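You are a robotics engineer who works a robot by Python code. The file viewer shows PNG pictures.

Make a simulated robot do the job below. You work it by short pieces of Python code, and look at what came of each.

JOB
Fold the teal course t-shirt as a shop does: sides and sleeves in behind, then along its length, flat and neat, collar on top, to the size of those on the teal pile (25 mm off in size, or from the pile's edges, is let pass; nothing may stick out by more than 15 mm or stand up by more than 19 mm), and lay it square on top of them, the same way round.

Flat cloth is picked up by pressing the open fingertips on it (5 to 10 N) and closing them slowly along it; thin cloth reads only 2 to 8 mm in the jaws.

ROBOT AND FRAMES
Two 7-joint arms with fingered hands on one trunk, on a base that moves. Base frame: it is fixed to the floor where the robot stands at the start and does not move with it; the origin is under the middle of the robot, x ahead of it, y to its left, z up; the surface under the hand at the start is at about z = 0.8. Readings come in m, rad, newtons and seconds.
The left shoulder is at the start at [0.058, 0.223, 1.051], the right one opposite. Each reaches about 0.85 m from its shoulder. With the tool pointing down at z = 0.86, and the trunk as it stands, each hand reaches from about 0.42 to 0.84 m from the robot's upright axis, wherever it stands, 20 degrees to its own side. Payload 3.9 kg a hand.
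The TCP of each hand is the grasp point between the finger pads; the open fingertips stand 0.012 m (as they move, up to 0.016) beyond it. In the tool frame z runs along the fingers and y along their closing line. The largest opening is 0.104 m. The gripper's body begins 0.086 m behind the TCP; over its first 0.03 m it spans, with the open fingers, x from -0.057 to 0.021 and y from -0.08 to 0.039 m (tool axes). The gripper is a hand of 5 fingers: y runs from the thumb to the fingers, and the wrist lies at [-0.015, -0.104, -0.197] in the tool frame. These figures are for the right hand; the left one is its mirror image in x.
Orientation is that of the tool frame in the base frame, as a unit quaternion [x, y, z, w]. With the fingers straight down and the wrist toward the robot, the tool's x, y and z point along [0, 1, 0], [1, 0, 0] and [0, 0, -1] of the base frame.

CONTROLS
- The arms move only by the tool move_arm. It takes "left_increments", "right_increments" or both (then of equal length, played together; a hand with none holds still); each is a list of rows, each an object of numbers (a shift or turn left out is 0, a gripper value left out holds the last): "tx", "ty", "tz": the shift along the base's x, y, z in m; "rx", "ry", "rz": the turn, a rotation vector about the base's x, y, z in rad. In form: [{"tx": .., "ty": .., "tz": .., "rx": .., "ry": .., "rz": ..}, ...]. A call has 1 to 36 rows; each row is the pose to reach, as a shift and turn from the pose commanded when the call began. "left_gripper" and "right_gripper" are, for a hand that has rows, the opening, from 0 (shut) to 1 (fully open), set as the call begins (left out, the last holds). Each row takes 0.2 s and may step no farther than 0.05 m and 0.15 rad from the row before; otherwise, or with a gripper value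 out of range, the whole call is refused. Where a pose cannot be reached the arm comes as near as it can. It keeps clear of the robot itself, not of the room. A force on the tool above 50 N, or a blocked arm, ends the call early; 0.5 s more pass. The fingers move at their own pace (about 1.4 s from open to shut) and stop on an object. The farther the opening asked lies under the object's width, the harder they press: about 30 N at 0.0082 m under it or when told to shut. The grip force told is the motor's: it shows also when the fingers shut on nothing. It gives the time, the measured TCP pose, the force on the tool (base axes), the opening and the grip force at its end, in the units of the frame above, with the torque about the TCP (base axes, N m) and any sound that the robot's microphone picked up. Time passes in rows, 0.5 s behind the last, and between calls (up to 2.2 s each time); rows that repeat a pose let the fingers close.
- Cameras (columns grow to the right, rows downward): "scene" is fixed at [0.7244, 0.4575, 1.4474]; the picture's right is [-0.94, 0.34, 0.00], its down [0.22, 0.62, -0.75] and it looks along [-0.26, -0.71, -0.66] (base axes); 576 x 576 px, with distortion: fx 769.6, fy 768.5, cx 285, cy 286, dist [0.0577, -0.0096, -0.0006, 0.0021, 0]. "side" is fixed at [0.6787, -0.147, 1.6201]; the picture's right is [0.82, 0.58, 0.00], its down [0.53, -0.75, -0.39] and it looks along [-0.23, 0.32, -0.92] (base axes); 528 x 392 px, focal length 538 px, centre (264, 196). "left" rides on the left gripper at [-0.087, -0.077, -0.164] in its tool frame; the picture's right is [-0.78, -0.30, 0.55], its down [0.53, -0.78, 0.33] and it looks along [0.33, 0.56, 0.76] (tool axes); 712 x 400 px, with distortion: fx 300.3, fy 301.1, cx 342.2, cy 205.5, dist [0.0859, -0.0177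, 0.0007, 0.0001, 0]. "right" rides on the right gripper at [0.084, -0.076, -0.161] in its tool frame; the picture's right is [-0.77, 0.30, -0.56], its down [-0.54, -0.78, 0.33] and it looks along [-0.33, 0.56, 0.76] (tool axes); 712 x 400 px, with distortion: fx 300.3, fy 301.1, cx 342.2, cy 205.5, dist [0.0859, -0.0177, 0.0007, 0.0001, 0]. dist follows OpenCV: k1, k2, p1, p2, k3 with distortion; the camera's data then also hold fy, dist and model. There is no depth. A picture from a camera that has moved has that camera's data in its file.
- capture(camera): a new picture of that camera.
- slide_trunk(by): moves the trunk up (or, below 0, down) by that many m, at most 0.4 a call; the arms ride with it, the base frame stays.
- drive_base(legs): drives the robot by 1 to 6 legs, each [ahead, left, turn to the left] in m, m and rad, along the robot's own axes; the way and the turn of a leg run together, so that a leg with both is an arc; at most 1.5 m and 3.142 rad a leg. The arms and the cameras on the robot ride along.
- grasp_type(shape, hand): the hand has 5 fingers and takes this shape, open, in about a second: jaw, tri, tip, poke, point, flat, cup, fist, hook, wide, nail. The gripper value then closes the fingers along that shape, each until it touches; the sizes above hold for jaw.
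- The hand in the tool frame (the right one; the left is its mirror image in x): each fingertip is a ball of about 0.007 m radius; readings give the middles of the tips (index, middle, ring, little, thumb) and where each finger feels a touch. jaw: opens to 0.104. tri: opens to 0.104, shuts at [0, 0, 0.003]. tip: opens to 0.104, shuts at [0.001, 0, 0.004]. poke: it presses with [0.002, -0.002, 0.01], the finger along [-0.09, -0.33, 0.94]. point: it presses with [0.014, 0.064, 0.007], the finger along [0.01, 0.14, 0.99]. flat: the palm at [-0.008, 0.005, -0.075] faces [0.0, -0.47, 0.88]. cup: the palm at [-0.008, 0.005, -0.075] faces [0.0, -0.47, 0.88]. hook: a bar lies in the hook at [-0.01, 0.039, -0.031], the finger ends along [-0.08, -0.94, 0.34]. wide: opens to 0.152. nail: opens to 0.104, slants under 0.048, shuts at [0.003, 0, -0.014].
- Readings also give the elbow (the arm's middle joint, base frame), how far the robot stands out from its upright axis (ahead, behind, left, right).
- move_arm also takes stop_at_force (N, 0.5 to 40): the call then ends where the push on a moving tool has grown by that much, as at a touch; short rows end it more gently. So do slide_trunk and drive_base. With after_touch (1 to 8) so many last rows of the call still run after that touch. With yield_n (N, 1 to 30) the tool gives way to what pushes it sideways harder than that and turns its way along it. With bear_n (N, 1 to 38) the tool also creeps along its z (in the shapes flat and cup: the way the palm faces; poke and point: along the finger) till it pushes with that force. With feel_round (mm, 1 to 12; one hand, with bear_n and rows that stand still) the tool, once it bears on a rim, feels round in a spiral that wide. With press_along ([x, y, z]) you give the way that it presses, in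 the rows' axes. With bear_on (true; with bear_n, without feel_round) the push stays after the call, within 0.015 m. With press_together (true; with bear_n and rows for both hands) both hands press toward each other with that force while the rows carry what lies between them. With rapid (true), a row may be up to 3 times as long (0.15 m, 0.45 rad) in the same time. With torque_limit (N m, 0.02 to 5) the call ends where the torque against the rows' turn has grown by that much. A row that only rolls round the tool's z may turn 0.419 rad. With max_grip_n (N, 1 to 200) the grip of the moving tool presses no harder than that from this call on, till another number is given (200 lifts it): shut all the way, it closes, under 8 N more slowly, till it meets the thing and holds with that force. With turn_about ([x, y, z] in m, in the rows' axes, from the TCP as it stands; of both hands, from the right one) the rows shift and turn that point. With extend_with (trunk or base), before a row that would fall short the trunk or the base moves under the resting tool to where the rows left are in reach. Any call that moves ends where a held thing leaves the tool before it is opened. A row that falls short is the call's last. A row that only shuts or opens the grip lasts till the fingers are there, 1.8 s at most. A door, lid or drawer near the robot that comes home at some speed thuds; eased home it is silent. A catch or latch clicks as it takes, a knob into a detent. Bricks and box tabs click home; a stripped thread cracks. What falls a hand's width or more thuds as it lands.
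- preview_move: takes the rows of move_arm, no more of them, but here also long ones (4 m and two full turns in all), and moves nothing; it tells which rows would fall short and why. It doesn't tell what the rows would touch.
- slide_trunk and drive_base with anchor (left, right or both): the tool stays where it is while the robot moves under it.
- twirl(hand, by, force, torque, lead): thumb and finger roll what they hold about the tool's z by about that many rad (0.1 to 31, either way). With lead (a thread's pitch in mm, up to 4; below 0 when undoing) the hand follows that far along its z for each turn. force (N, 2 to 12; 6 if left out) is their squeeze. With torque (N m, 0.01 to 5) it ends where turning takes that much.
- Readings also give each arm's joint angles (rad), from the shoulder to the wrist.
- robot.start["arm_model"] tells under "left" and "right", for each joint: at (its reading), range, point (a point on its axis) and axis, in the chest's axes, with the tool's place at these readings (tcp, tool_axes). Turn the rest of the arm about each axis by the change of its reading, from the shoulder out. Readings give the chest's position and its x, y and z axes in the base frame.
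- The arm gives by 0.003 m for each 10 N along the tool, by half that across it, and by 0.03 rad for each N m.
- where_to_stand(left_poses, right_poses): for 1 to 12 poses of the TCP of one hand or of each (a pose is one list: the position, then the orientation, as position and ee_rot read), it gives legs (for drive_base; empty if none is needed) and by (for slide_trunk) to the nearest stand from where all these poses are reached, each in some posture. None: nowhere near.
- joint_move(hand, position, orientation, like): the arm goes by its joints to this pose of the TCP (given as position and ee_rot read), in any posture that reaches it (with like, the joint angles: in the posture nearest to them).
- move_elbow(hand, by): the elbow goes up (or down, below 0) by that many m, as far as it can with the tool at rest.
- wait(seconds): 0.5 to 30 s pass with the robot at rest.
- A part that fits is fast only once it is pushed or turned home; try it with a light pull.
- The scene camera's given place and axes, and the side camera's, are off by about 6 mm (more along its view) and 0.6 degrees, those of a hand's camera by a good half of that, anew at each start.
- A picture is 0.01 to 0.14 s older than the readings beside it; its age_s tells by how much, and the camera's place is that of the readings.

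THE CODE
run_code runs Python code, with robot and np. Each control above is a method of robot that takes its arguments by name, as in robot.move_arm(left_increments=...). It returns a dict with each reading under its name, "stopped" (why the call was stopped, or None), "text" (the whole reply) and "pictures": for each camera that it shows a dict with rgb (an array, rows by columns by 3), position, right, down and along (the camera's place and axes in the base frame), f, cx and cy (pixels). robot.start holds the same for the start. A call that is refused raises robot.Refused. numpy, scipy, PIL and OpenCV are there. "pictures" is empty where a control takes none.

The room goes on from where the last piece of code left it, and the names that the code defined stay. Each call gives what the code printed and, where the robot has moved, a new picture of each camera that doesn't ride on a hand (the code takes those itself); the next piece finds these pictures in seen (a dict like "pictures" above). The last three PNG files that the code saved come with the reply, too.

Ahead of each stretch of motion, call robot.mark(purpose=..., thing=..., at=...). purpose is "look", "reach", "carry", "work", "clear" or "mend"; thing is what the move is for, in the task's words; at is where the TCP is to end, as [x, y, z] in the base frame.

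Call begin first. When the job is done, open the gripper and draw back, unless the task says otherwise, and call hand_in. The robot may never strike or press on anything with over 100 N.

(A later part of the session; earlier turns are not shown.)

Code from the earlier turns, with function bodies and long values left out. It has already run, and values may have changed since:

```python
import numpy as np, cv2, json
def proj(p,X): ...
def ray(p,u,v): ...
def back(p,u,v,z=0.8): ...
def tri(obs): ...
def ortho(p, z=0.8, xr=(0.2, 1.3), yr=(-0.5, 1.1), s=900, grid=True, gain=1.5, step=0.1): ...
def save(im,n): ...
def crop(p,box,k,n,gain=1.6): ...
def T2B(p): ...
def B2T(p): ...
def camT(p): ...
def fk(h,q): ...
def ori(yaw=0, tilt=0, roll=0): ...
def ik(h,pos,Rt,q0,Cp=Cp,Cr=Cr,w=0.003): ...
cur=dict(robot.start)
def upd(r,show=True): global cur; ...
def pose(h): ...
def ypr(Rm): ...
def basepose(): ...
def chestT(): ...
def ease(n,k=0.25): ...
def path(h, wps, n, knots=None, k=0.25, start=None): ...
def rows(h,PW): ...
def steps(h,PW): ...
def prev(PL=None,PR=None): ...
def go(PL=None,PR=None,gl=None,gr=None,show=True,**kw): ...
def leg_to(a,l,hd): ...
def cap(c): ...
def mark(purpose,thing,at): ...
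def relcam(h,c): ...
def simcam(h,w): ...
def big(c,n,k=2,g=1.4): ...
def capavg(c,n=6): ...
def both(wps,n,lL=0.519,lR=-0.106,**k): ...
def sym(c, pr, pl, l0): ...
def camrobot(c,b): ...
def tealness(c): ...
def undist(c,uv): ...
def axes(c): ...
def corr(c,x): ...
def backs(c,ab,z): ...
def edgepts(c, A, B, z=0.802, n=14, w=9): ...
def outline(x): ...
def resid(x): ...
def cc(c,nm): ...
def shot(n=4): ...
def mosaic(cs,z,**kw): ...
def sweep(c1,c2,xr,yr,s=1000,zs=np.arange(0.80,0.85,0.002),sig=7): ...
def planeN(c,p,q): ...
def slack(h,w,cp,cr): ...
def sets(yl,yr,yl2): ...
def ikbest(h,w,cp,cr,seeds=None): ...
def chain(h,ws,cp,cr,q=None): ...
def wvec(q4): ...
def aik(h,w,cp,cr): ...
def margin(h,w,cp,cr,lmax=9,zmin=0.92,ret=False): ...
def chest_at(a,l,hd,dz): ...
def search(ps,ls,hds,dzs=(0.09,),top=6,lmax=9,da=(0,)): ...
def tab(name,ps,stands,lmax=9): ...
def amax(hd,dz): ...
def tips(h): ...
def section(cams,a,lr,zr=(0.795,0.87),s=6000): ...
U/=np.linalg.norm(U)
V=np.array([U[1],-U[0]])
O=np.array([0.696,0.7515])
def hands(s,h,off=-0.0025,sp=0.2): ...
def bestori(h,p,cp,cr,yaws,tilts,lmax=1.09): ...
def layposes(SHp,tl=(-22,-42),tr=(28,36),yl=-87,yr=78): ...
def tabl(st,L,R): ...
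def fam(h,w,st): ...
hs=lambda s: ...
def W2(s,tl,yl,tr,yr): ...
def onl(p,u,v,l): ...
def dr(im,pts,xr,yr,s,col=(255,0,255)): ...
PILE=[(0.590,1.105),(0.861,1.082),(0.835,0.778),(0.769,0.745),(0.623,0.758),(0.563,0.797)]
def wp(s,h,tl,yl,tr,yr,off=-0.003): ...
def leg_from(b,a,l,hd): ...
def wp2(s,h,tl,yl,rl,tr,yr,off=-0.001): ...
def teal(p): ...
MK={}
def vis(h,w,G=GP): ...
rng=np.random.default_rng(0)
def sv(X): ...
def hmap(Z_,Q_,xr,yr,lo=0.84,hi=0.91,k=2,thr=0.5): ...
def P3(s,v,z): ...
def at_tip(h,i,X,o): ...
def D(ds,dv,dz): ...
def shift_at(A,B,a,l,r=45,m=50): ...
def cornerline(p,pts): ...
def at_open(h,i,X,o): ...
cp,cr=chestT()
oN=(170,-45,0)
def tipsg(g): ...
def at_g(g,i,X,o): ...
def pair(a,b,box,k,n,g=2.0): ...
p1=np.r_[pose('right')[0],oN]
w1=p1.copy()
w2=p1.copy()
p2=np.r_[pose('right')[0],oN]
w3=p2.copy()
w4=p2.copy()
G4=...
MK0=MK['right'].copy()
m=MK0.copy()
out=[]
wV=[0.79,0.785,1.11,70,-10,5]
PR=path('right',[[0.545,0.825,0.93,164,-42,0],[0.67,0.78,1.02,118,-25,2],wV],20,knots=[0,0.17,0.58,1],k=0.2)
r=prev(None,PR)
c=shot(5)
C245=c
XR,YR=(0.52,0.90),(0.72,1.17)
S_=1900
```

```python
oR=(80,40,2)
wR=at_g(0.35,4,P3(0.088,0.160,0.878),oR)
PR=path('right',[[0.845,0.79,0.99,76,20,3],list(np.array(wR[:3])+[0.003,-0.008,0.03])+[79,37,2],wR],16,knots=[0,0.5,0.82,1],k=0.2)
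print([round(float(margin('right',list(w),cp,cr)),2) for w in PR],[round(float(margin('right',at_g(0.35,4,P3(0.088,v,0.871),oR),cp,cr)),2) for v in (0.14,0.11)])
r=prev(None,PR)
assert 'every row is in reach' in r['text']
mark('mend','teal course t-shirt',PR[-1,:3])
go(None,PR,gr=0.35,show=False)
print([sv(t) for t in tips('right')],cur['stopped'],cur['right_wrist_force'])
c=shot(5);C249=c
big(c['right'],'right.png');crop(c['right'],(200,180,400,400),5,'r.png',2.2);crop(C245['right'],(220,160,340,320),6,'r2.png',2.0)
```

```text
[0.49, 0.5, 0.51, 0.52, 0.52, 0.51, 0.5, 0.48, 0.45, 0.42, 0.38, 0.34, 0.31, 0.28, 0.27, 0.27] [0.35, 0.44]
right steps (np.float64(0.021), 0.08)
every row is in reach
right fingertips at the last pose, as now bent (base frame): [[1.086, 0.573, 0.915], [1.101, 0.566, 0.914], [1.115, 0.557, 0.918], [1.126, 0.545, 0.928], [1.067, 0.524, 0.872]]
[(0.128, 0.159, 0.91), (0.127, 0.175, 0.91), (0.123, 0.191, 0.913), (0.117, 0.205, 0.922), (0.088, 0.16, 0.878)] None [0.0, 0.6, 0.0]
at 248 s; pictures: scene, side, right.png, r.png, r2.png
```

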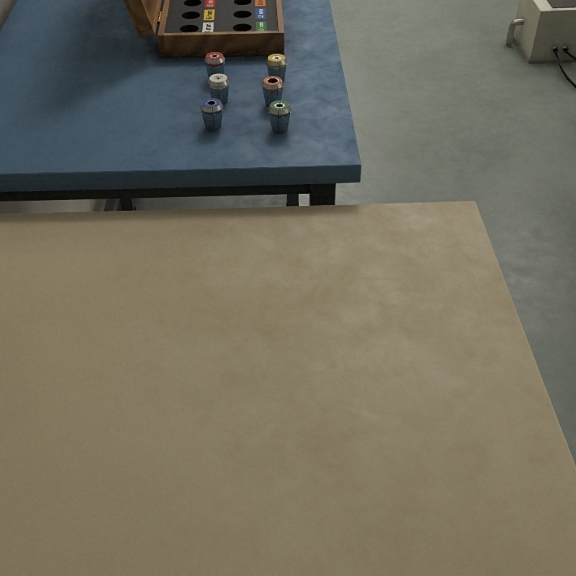

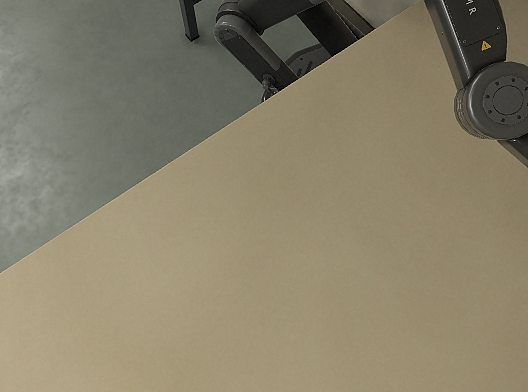

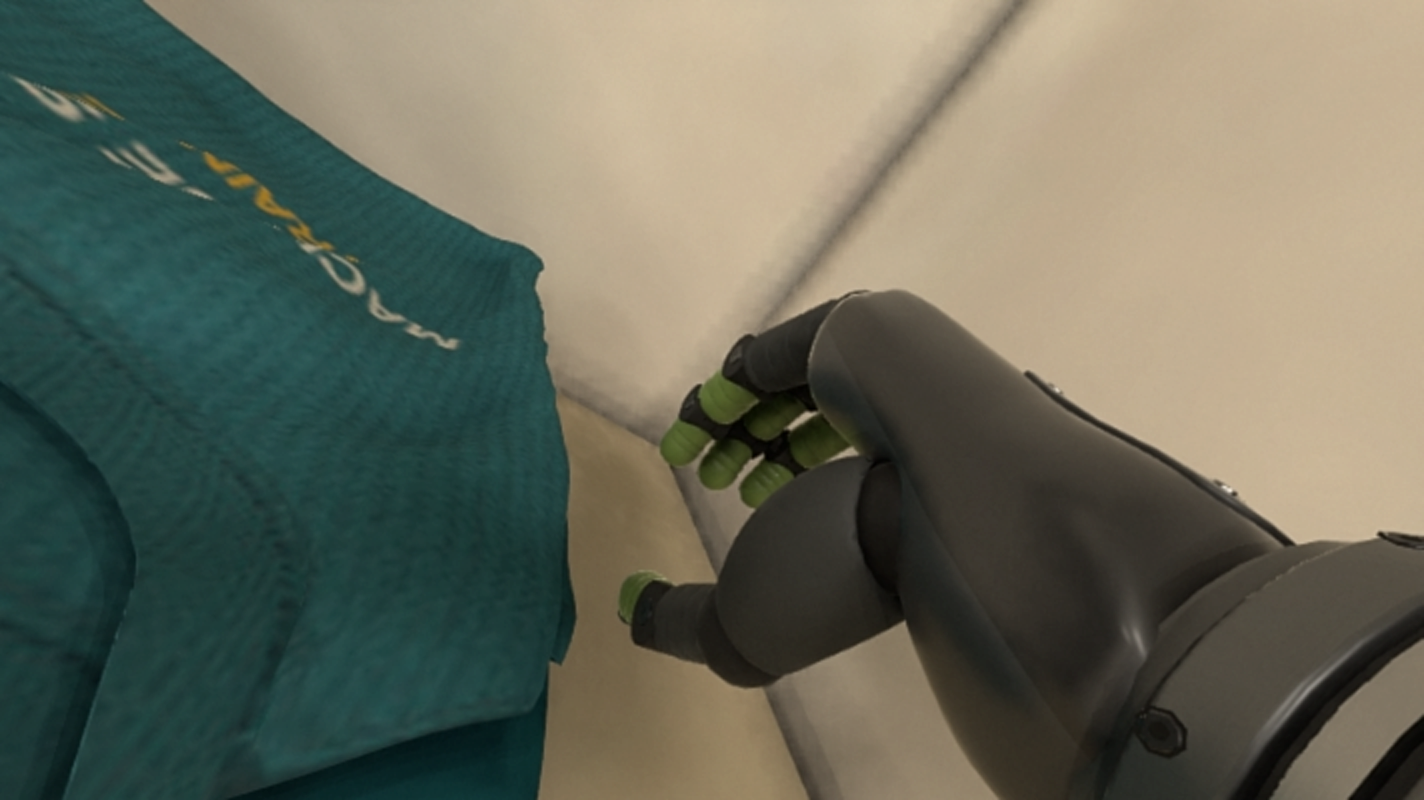

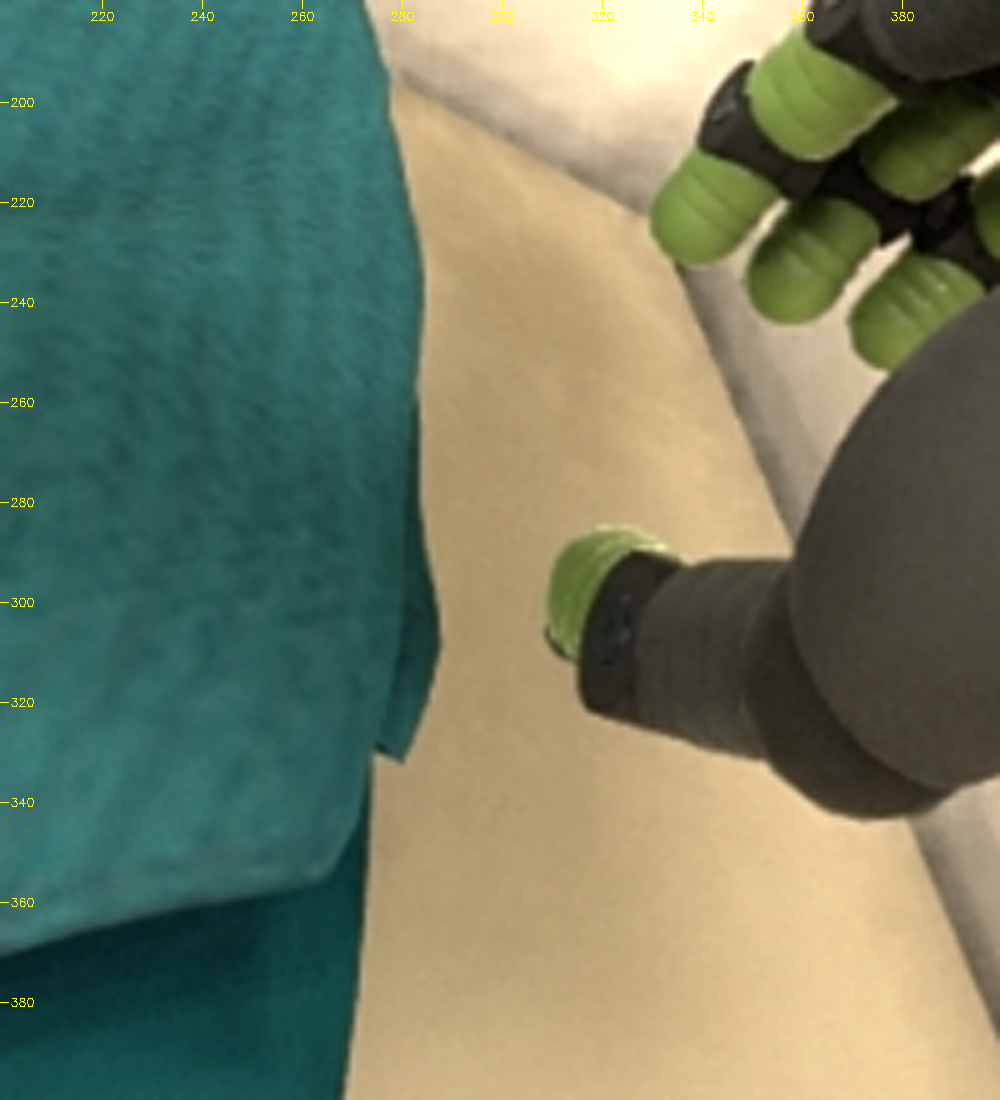

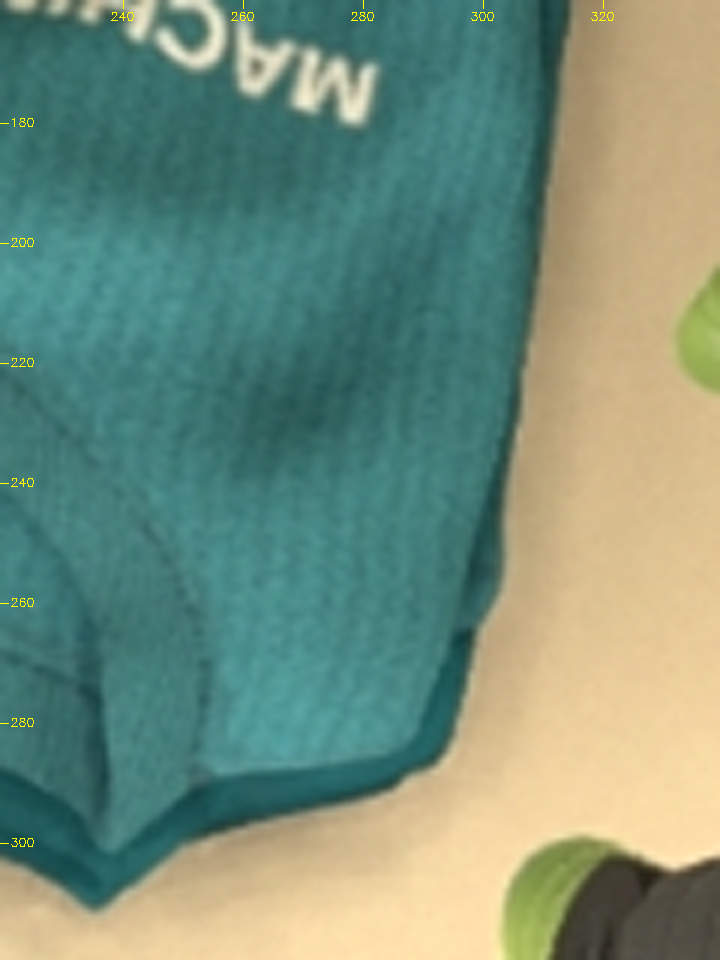

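```python
Ra,Rb=C249['right'],C245['right']
for nm,a_,b_ in [('bulge',(287.5,308),(303.3,256)),('hem corner',(280,332),(298.8,264)),('top sh',(264,355),(289,283.5)),('far fold',(271,132),(319,79)),('M',(229,172),(282.5,170))]:
    X,e=tri([(Ra,*a_),(Rb,*b_)]);print(nm,sv(X),e)
XR,YR=(0.53,0.89),(0.74,1.17)
Z3,Q3=sweep(Ra,Rb,XR,YR,zs=np.arange(0.85,0.92,0.001),sig=8)
Z4,Q4=sweep(C245['left'],Rb,XR,YR,zs=np.arange(0.85,0.92,0.001),sig=9)
save(np.hstack([hmap(Z3,Q3,XR,YR,thr=0.45),hmap(Z4,Q4,XR,YR,thr=0.45)]),'h.png')
for v in (0.135,):
    for z in (0.872,0.88,0.888): print(z,[sv(back(Ra,u,vv,z)) for u,vv in ((284.5,238),(283,262),(278,200),(273,175))])
```

```text
bulge (0.079, 0.141, 0.869) [array([1. , 0.4]), array([-0.4, -0.2])]
hem corner (0.067, 0.139, 0.863) [array([-0.4, -0.2]), array([0.1, 0.1])]
top sh (0.038, 0.125, 0.876) [array([3.7, 1.5]), array([-1.1, -0.5])]
far fold (0.359, 0.107, 0.894) [array([-0.4, -0.2]), array([0.3, 0.1])]
M (0.194, 0.083, 0.878) [array([0.6, 0.2]), array([-0.4, -0.1])]
0.872 [(0.147, 0.138, 0.872), (0.115, 0.136, 0.872), (0.21, 0.132, 0.872), (0.27, 0.125, 0.872)]
0.88 [(0.13, 0.132, 0.88), (0.101, 0.131, 0.88), (0.188, 0.127, 0.88), (0.243, 0.121, 0.88)]
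0.888 [(0.114, 0.127, 0.888), (0.087, 0.125, 0.888), (0.167, 0.122, 0.888), (0.217, 0.116, 0.888)]
at 248 s; pictures: h.png
```

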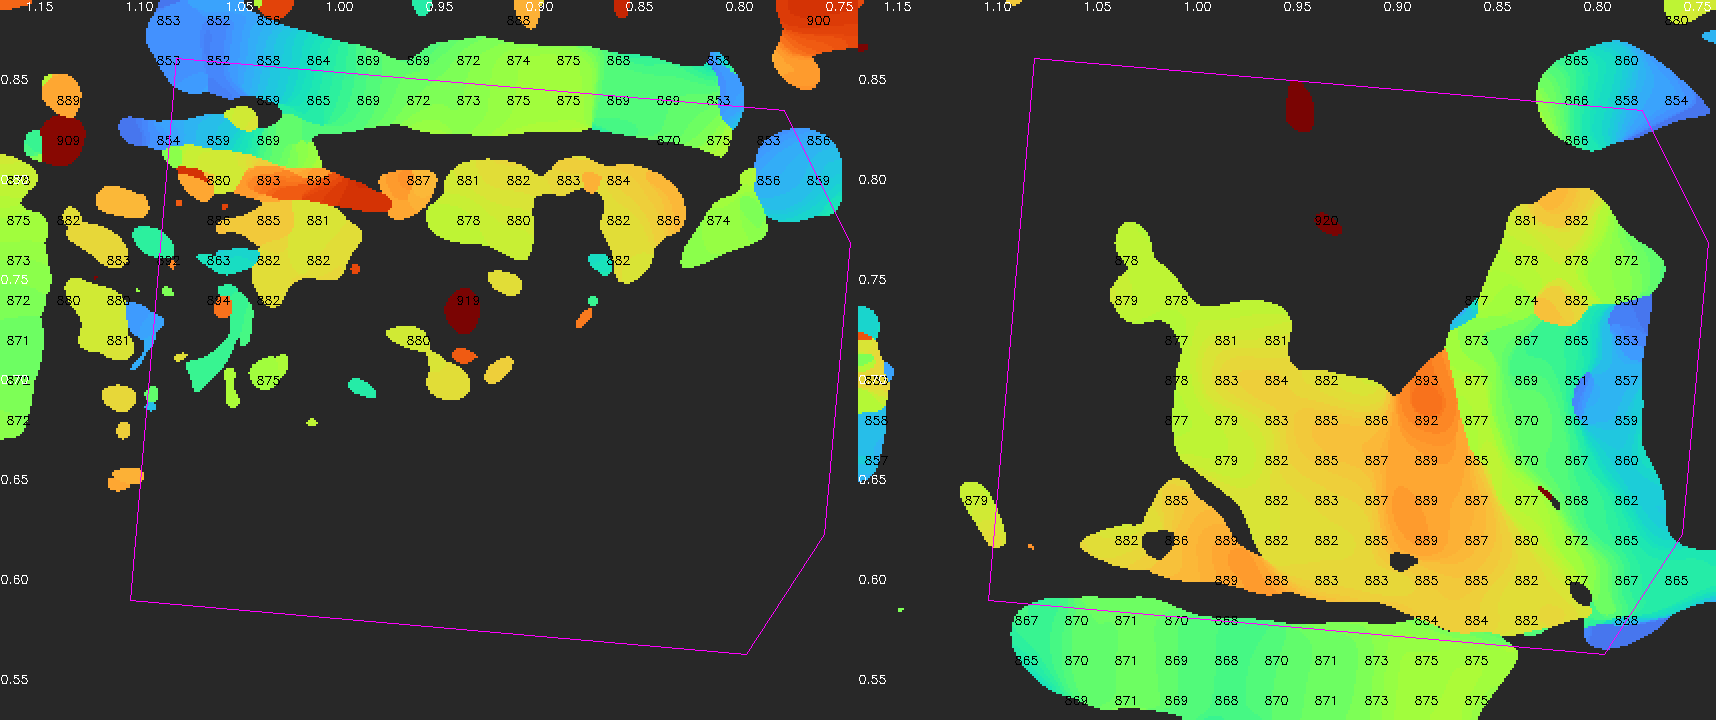

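```python
SR=[(0.146,0.880),(0.138,0.874),(0.133,0.870),(0.117,0.870)]
PR=path('right',[at_tip('right',4,P3(0.088,v,z),oR) for v,z in SR],12,k=0.15)
mark('mend','teal course t-shirt',PR[-1,:3])
go(None,PR,show=False)
print(sv(tips('right')[4]),cur['stopped'],cur['right_wrist_force'])
cA=shot(2);crop(cA['right'],(200,180,400,400),4,'r0.png',2.2)
SR=[(0.118,0.879),(0.128,0.886),(0.152,0.892)]
PR=path('right',[at_tip('right',4,P3(0.088,v,z),oR) for v,z in SR],8,k=0.15)
go(None,PR,show=False)
c=shot(4);C254=c
crop(c['right'],(150,180,400,400),5,'r.png',2.2)
print(proj(c['right'],P3(0.079,0.141,0.869)),proj(c['right'],P3(0.067,0.139,0.863)),proj(c['right'],P3(0.038,0.125,0.876)))
pair(C249['left'],c['left'],(300,140,450,370),3.4,'p.png',1.6)
```

```text
(0.088, 0.117, 0.87) None [0.2, 0.2, 0.5]
[286.26938303 331.77306619] [277.29649018 356.32817622] [266.12459009 386.01856747]
at 253 s; pictures: scene, side, r0.png, r.png, p.png
```

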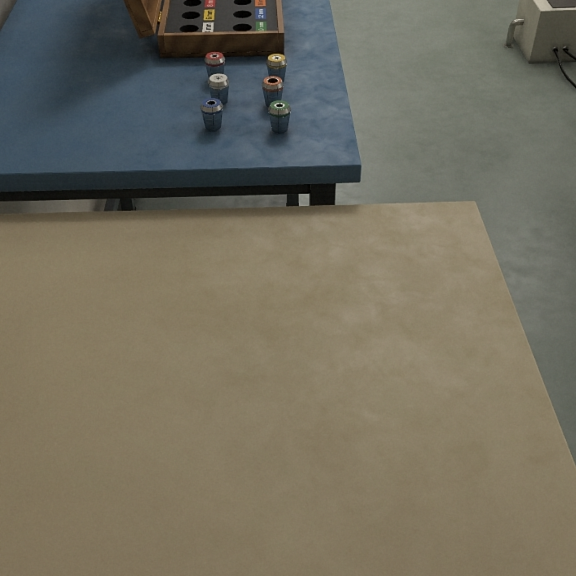

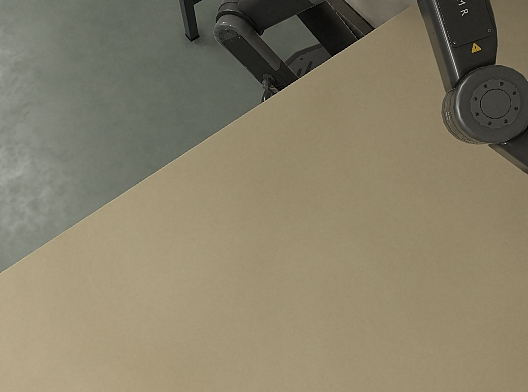

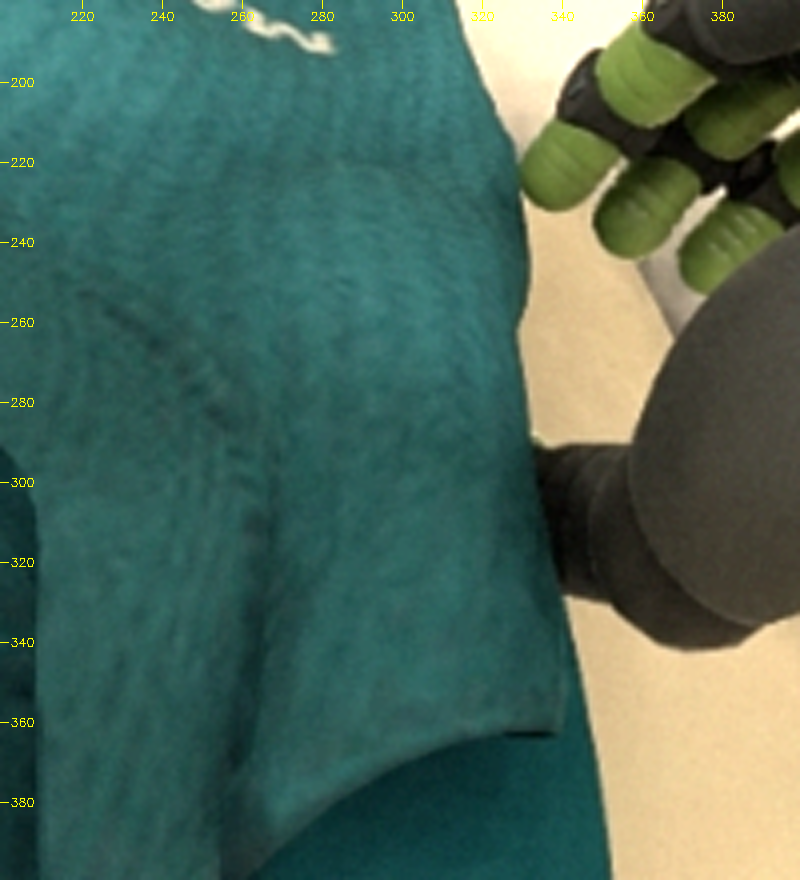

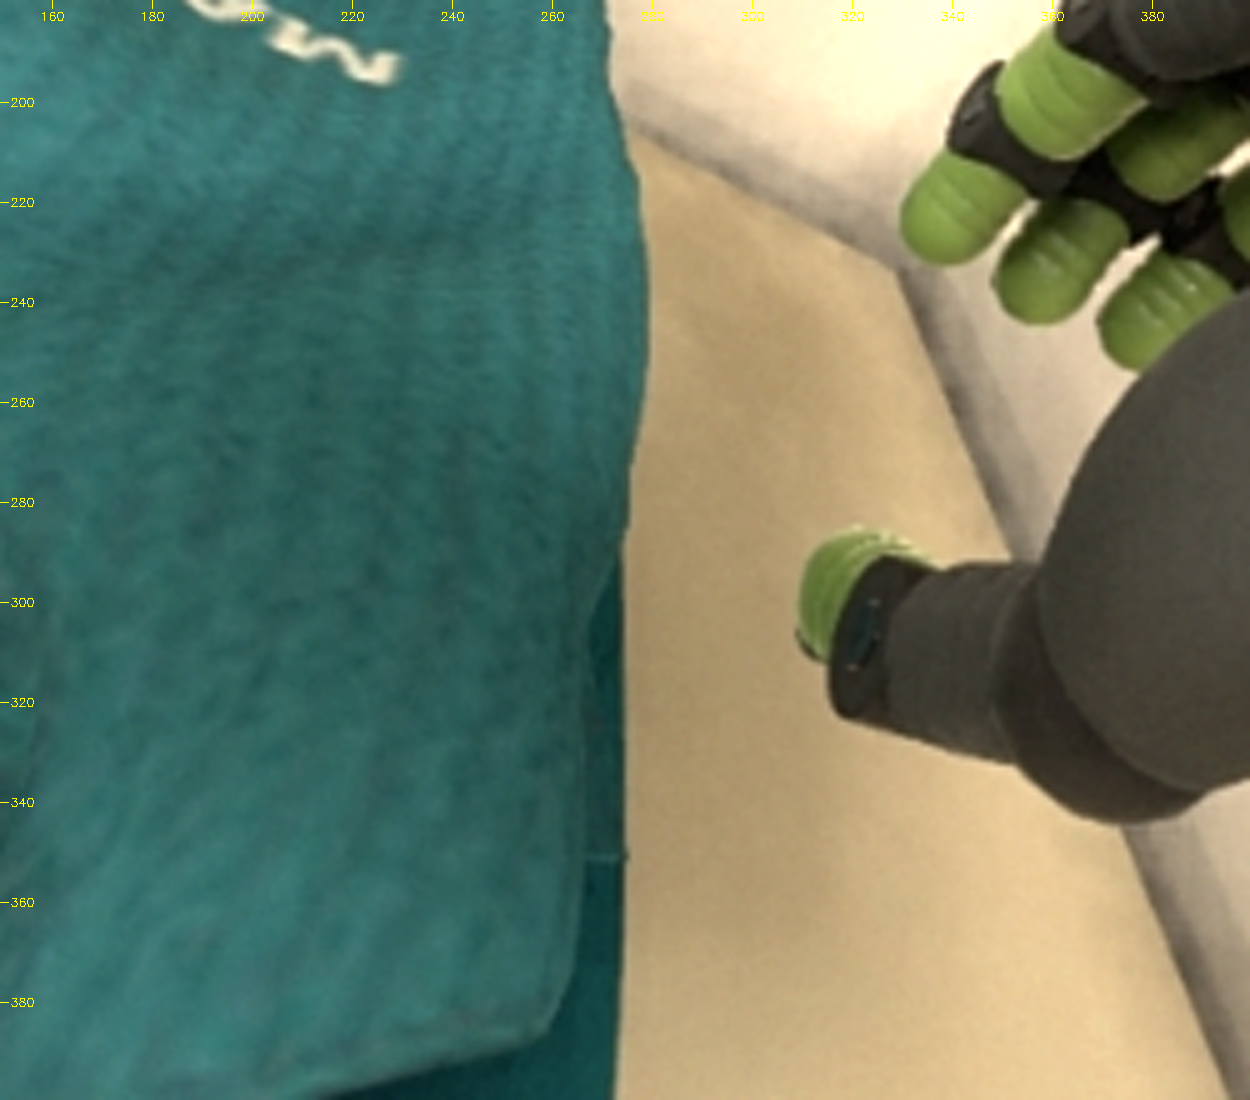

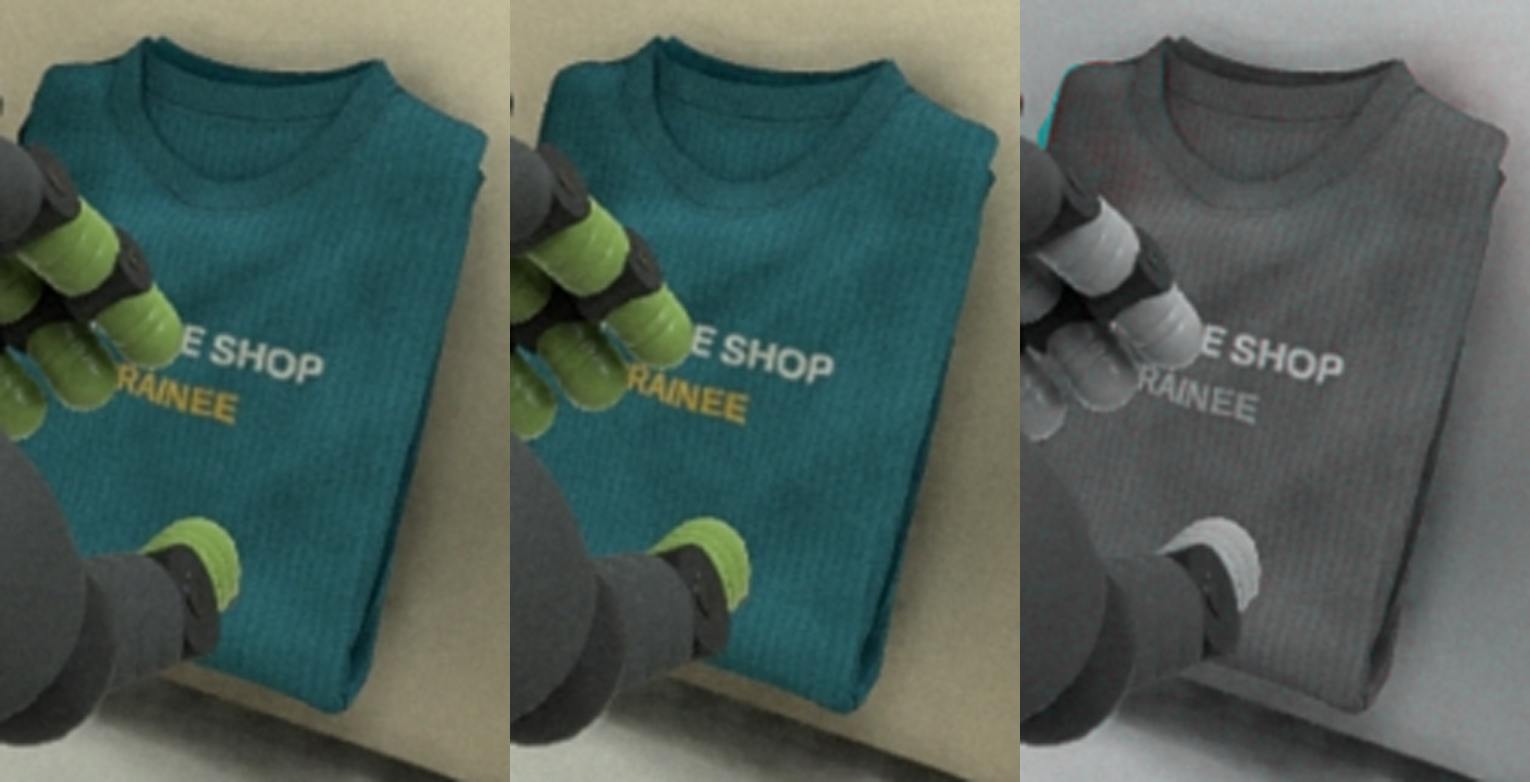

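```python
print(pose('right'), pose('left'))
print(O,U,V,PILE)
```

```text
(array([0.85728107, 0.84419196, 0.9116    ]), array([[-0.98781975,  0.13188273,  0.08257777],
       [ 0.15390025,  0.74979442,  0.64352392],
       [ 0.02295334,  0.64839438, -0.76095853]])) (array([0.55508144, 0.92502063, 1.2752    ]), array([[ 0.77678663,  0.58654578, -0.22927403],
       [ 0.62888687, -0.74167817,  0.2332698 ],
       [-0.03322412, -0.32538829, -0.94499662]]))
[0.696  0.7515] [0.084039   0.99646247] [ 0.99646247 -0.084039  ] [(0.59, 1.105), (0.861, 1.082), (0.835, 0.778), (0.769, 0.745), (0.623, 0.758), (0.563, 0.797)]
at 253 s; pictures: none, as the robot has not moved
```

```python
C0=shot(6)
print(C0.keys())
save(cv2.resize(np.clip(C0['left']['rgb'].astype(float)*1.6,0,255).astype(np.uint8),None,fx=2,fy=2,interpolation=cv2.INTER_CUBIC),'l0.png')
save(cv2.resize(np.clip(C0['right']['rgb'].astype(float)*1.6,0,255).astype(np.uint8),None,fx=2,fy=2,interpolation=cv2.INTER_CUBIC),'r0.png')
print([np.round(sv(t),3) for t in tips('right')])
print(cur['text'])
```

```text
dict_keys(['left', 'right', 'side', 'scene'])
[array([0.128, 0.15 , 0.925]), array([0.127, 0.166, 0.925]), array([0.123, 0.183, 0.929]), array([0.117, 0.196, 0.938]), array([0.089, 0.152, 0.892])]
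time_s: 253.1
left_position: [0.8063, 0.7167, 1.2752]
left_ee_rot: [0.969, 0.182, -0.047, -0.159]
left_wrist_force: [0.4, -0.2, 0.0]
left_torque: [0.02, 0.05, -0.01]
left_opening: 0.0326
left_grasp_force: 0.1
left_shape: jaw
left_fingertips: [[-0.0058, 0.022, 0.0033], [0.0113, 0.0216, 0.0028], [0.0263, 0.0231, 0.0001], [0.0427, 0.0258, -0.0121], [-0.0003, -0.0224, 0.0024]]
left_joint angles: [2.26, -0.136, -1.506, 0.766, 2.224, -1.71, -0.365]
left_elbow: [0.606, 0.939, 1.364]
right_position: [1.0705, 0.5492, 0.9116]
right_ee_rot: [0.217, 0.913, 0.339, 0.068]
right_wrist_force: [0.0, 0.3, -0.1]
right_torque: [-0.01, 0.03, -0.03]
right_opening: 0.0381
right_grasp_force: 0.1
right_shape: jaw
right_fingertips: [[0.0047, 0.0255, 0.0043], [-0.0112, 0.0256, 0.0035], [-0.028, 0.0263, -0.0007], [-0.0421, 0.0281, -0.0119], [-0.0004, -0.0255, 0.0034]]
right_joint angles: [0.93, 0.829, -0.784, 0.895, 2.443, -0.949, -1.508]
right_elbow: [0.692, 0.327, 1.034]
right joints allow a turn about the tool's z of: [0.698, -0.349]
trunk travel left (down, up): [-0.285, 0.106]
robot x, y, heading: [0.3733, 0.7149, 0.249]
stands out: [0.68, 0.38, 0.28, 0.56]
chest position: [0.3606, 0.7092, 1.1703]
chest axes: [[0.9679, 0.2473, -0.0441], [-0.2475, 0.9689, 0.0023], [0.0433, 0.0087, 0.999]]
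at 253 s; pictures: l0.png, r0.png
```

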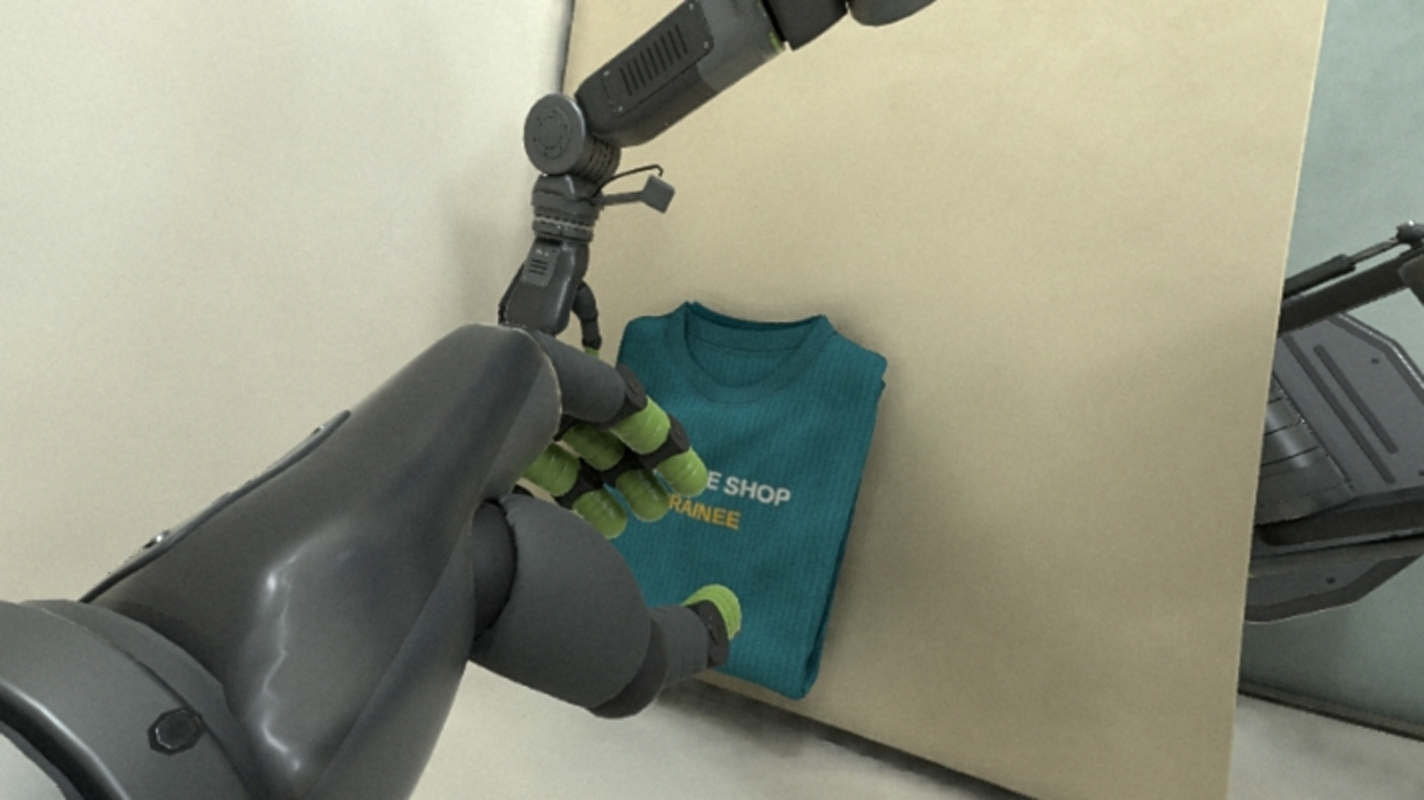

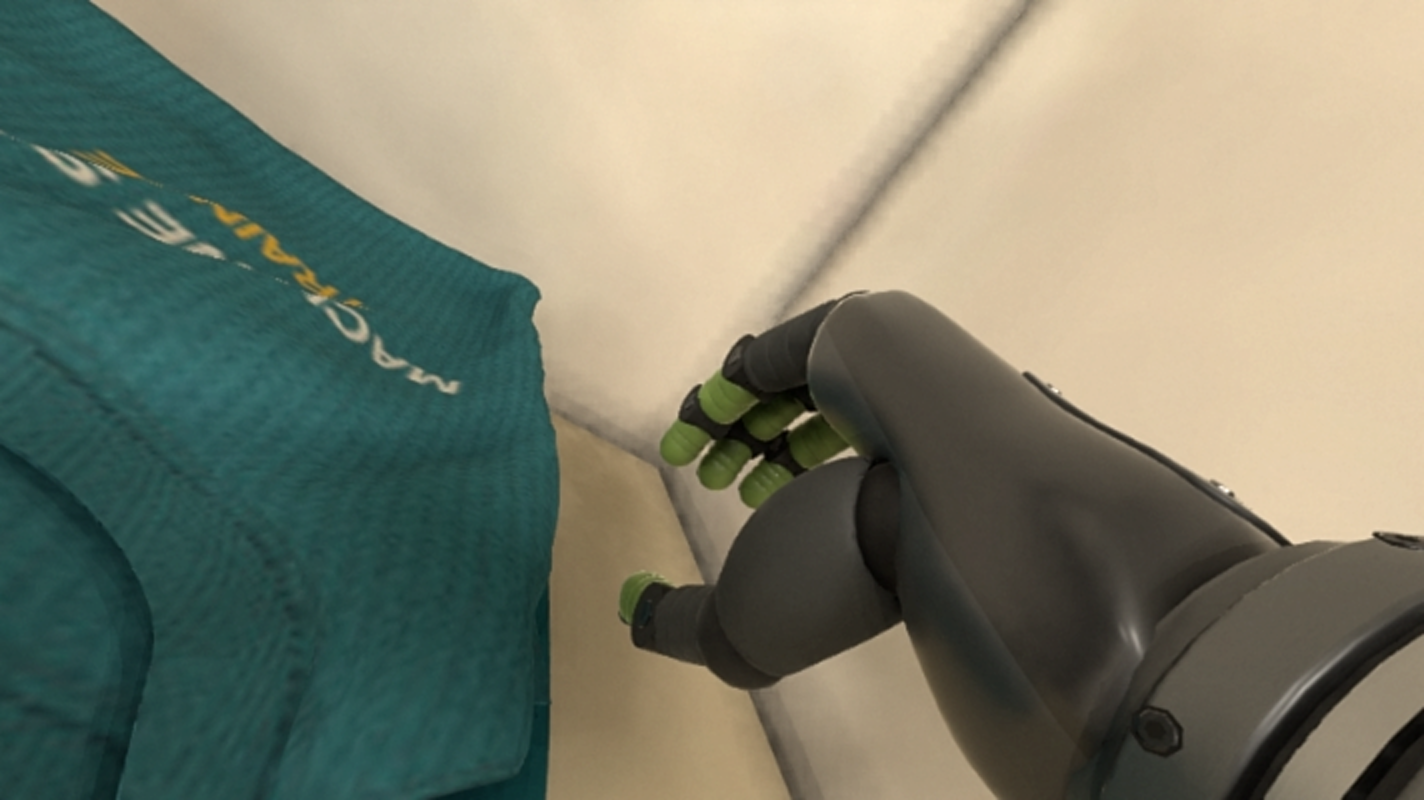

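```python
cp,cr=chestT()
for s in (0.14,0.16,0.18,0.20,0.22):
    out=[]
    for yaw in (-5,10,20):
        for tilt in (-15,-25,-35):
            w=at_g(0.45,0,P3(s,0.15,0.867),(yaw,tilt,0))
            out.append(round(float(margin('right',w,cp,cr)),2))
    print(s,out)
xr,yr=(0.50,0.92),(0.68,1.17)
im=mosaic([C0['left']],0.882,xr=xr,yr=yr,s=2000,step=0.05,gain=2.0); save(dr(im,PILE,xr,yr,2000),'m.png')
```

```text
0.14 [0.44, 0.31, 0.01, 0.45, 0.3, -1.01, 0.45, 0.29, -1.01]
0.16 [0.41, 0.26, -1.01, 0.42, 0.25, -1.02, 0.41, 0.24, -1.02]
0.18 [0.36, 0.19, -1.02, 0.38, 0.19, -1.03, 0.38, 0.17, -1.03]
0.2 [0.31, 0.1, -1.03, 0.33, 0.09, -1.04, 0.33, 0.06, -1.04]
0.22 [0.25, -1.01, -1.04, 0.28, -1.01, -1.05, 0.28, -1.01, -1.05]
at 253 s; pictures: m.png
```

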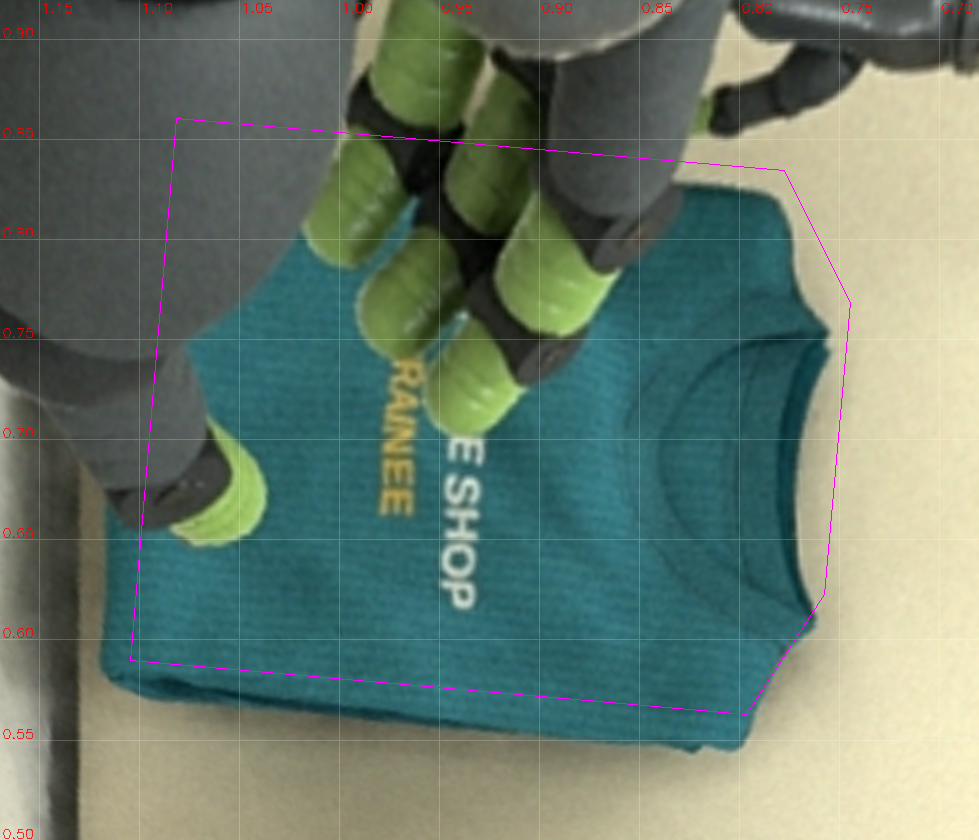

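```python
oP=(-2,-22,0)
wP=at_g(0.5,0,P3(0.175,0.153,0.867),oP)
wA=list(np.array(wP[:3])+[0,0,0.03])+list(oP)
wM=list(P3(0.135,0.145,0.945))+[42,10,1]
PR=path('right',[wM,wA],17)
for w in PR[::2]:
    T=np.array(w[:3])+tipsg(0.5)@ori(*w[3:6]).T
    print(np.round(w,3),round(float(margin('right',w,cp,cr)),2),sv(T[0]),sv(T[4]))
r=prev(PR=PR)
print(vis('right',wA), vis('right',wP))
sc=simcam('right',wA)
print(proj(sc,np.array([P3(s,0.13,0.875) for s in (0.06,0.1,0.14,0.18,0.22,0.26)])).round())
```

```text
[ 0.857  0.845  0.914 78.653 39.276  1.704] 0.36 (0.135, 0.15, 0.932) (0.083, 0.15, 0.89)
[ 0.857  0.851  0.924 71.812 33.617  1.582] 0.47 (0.142, 0.153, 0.939) (0.086, 0.146, 0.903)
[ 0.855  0.859  0.937 60.507 24.459  1.37 ] 0.57 (0.152, 0.157, 0.947) (0.094, 0.137, 0.92)
[ 0.853  0.869  0.944 48.699 15.157  1.137] 0.61 (0.16, 0.161, 0.949) (0.104, 0.128, 0.932)
[ 0.851  0.878  0.945 36.762  6.024  0.89 ] 0.59 (0.166, 0.164, 0.944) (0.117, 0.118, 0.938)
[ 0.847  0.887  0.94  24.699 -2.962  0.627] 0.53 (0.169, 0.164, 0.935) (0.131, 0.109, 0.939)
[  0.841   0.897   0.931  12.511 -11.799   0.348] 0.43 (0.172, 0.161, 0.921) (0.147, 0.1, 0.935)
[  0.836   0.905   0.919   2.398 -18.945   0.107] 0.33 (0.174, 0.156, 0.905) (0.16, 0.094, 0.928)
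[  0.834   0.908   0.913  -2.    -22.      0.   ] 0.28 (0.175, 0.153, 0.897) (0.166, 0.092, 0.923)
right steps (np.float64(0.008), 0.132)
every row is in reach
right fingertips at the last pose, as now bent (base frame): [[1.09, 0.615, 0.9], [1.084, 0.599, 0.9], [1.081, 0.583, 0.903], [1.082, 0.567, 0.913], [1.044, 0.625, 0.92]]
(np.float64(0.24074074074074073), array([0.82604613, 0.99250943, 1.08971526])) (np.float64(0.18518518518518517), array([0.82604613, 0.99250943, 1.05971526]))
[[421. 318.]
 [388. 295.]
 [352. 270.]
 [312. 242.]
 [267. 212.]
 [215. 177.]]
at 253 s; pictures: scene, side
```

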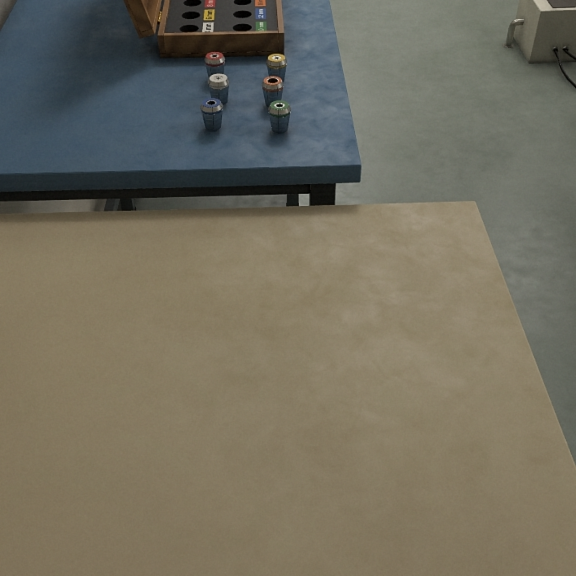

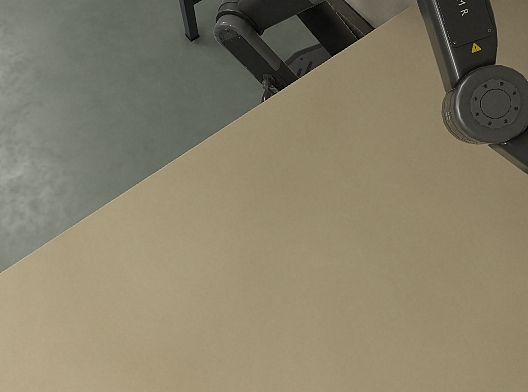

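```python
mark('mend','teal t-shirt',wP[:3])
go(PR=PR,gr=0.5)
C1=shot(6)
big(C1['right'],'r1.png',2,1.8); big(C1['left'],'l1.png',2,1.6)
print([sv(t) for t in tips('right')])
im=mosaic([C1['right']],0.875,xr=xr,yr=yr,s=2000,step=0.05,gain=2.2); save(dr(im,PILE,xr,yr,2000),'m.png')
```

```text
t 257.0 stopped None
  left [0.5549 0.9247 1.2753] ypr [-51.7 -19.   -2. ] F [ 0.3 -0.3 -0.1] open 0.0326 gf 0.0 elb [0.3  1.08 1.36]
  right [0.8342 0.9076 0.9126] ypr [ -1.8 -22.2   0. ] F [-0.2  0.3  0.1] open 0.0512 gf 0.2 elb [0.6  0.67 1.15]
[(0.174, 0.153, 0.897), (0.158, 0.154, 0.896), (0.141, 0.156, 0.9), (0.128, 0.164, 0.911), (0.165, 0.091, 0.923)]
at 257 s; pictures: scene, side, r1.png, l1.png, m.png
```

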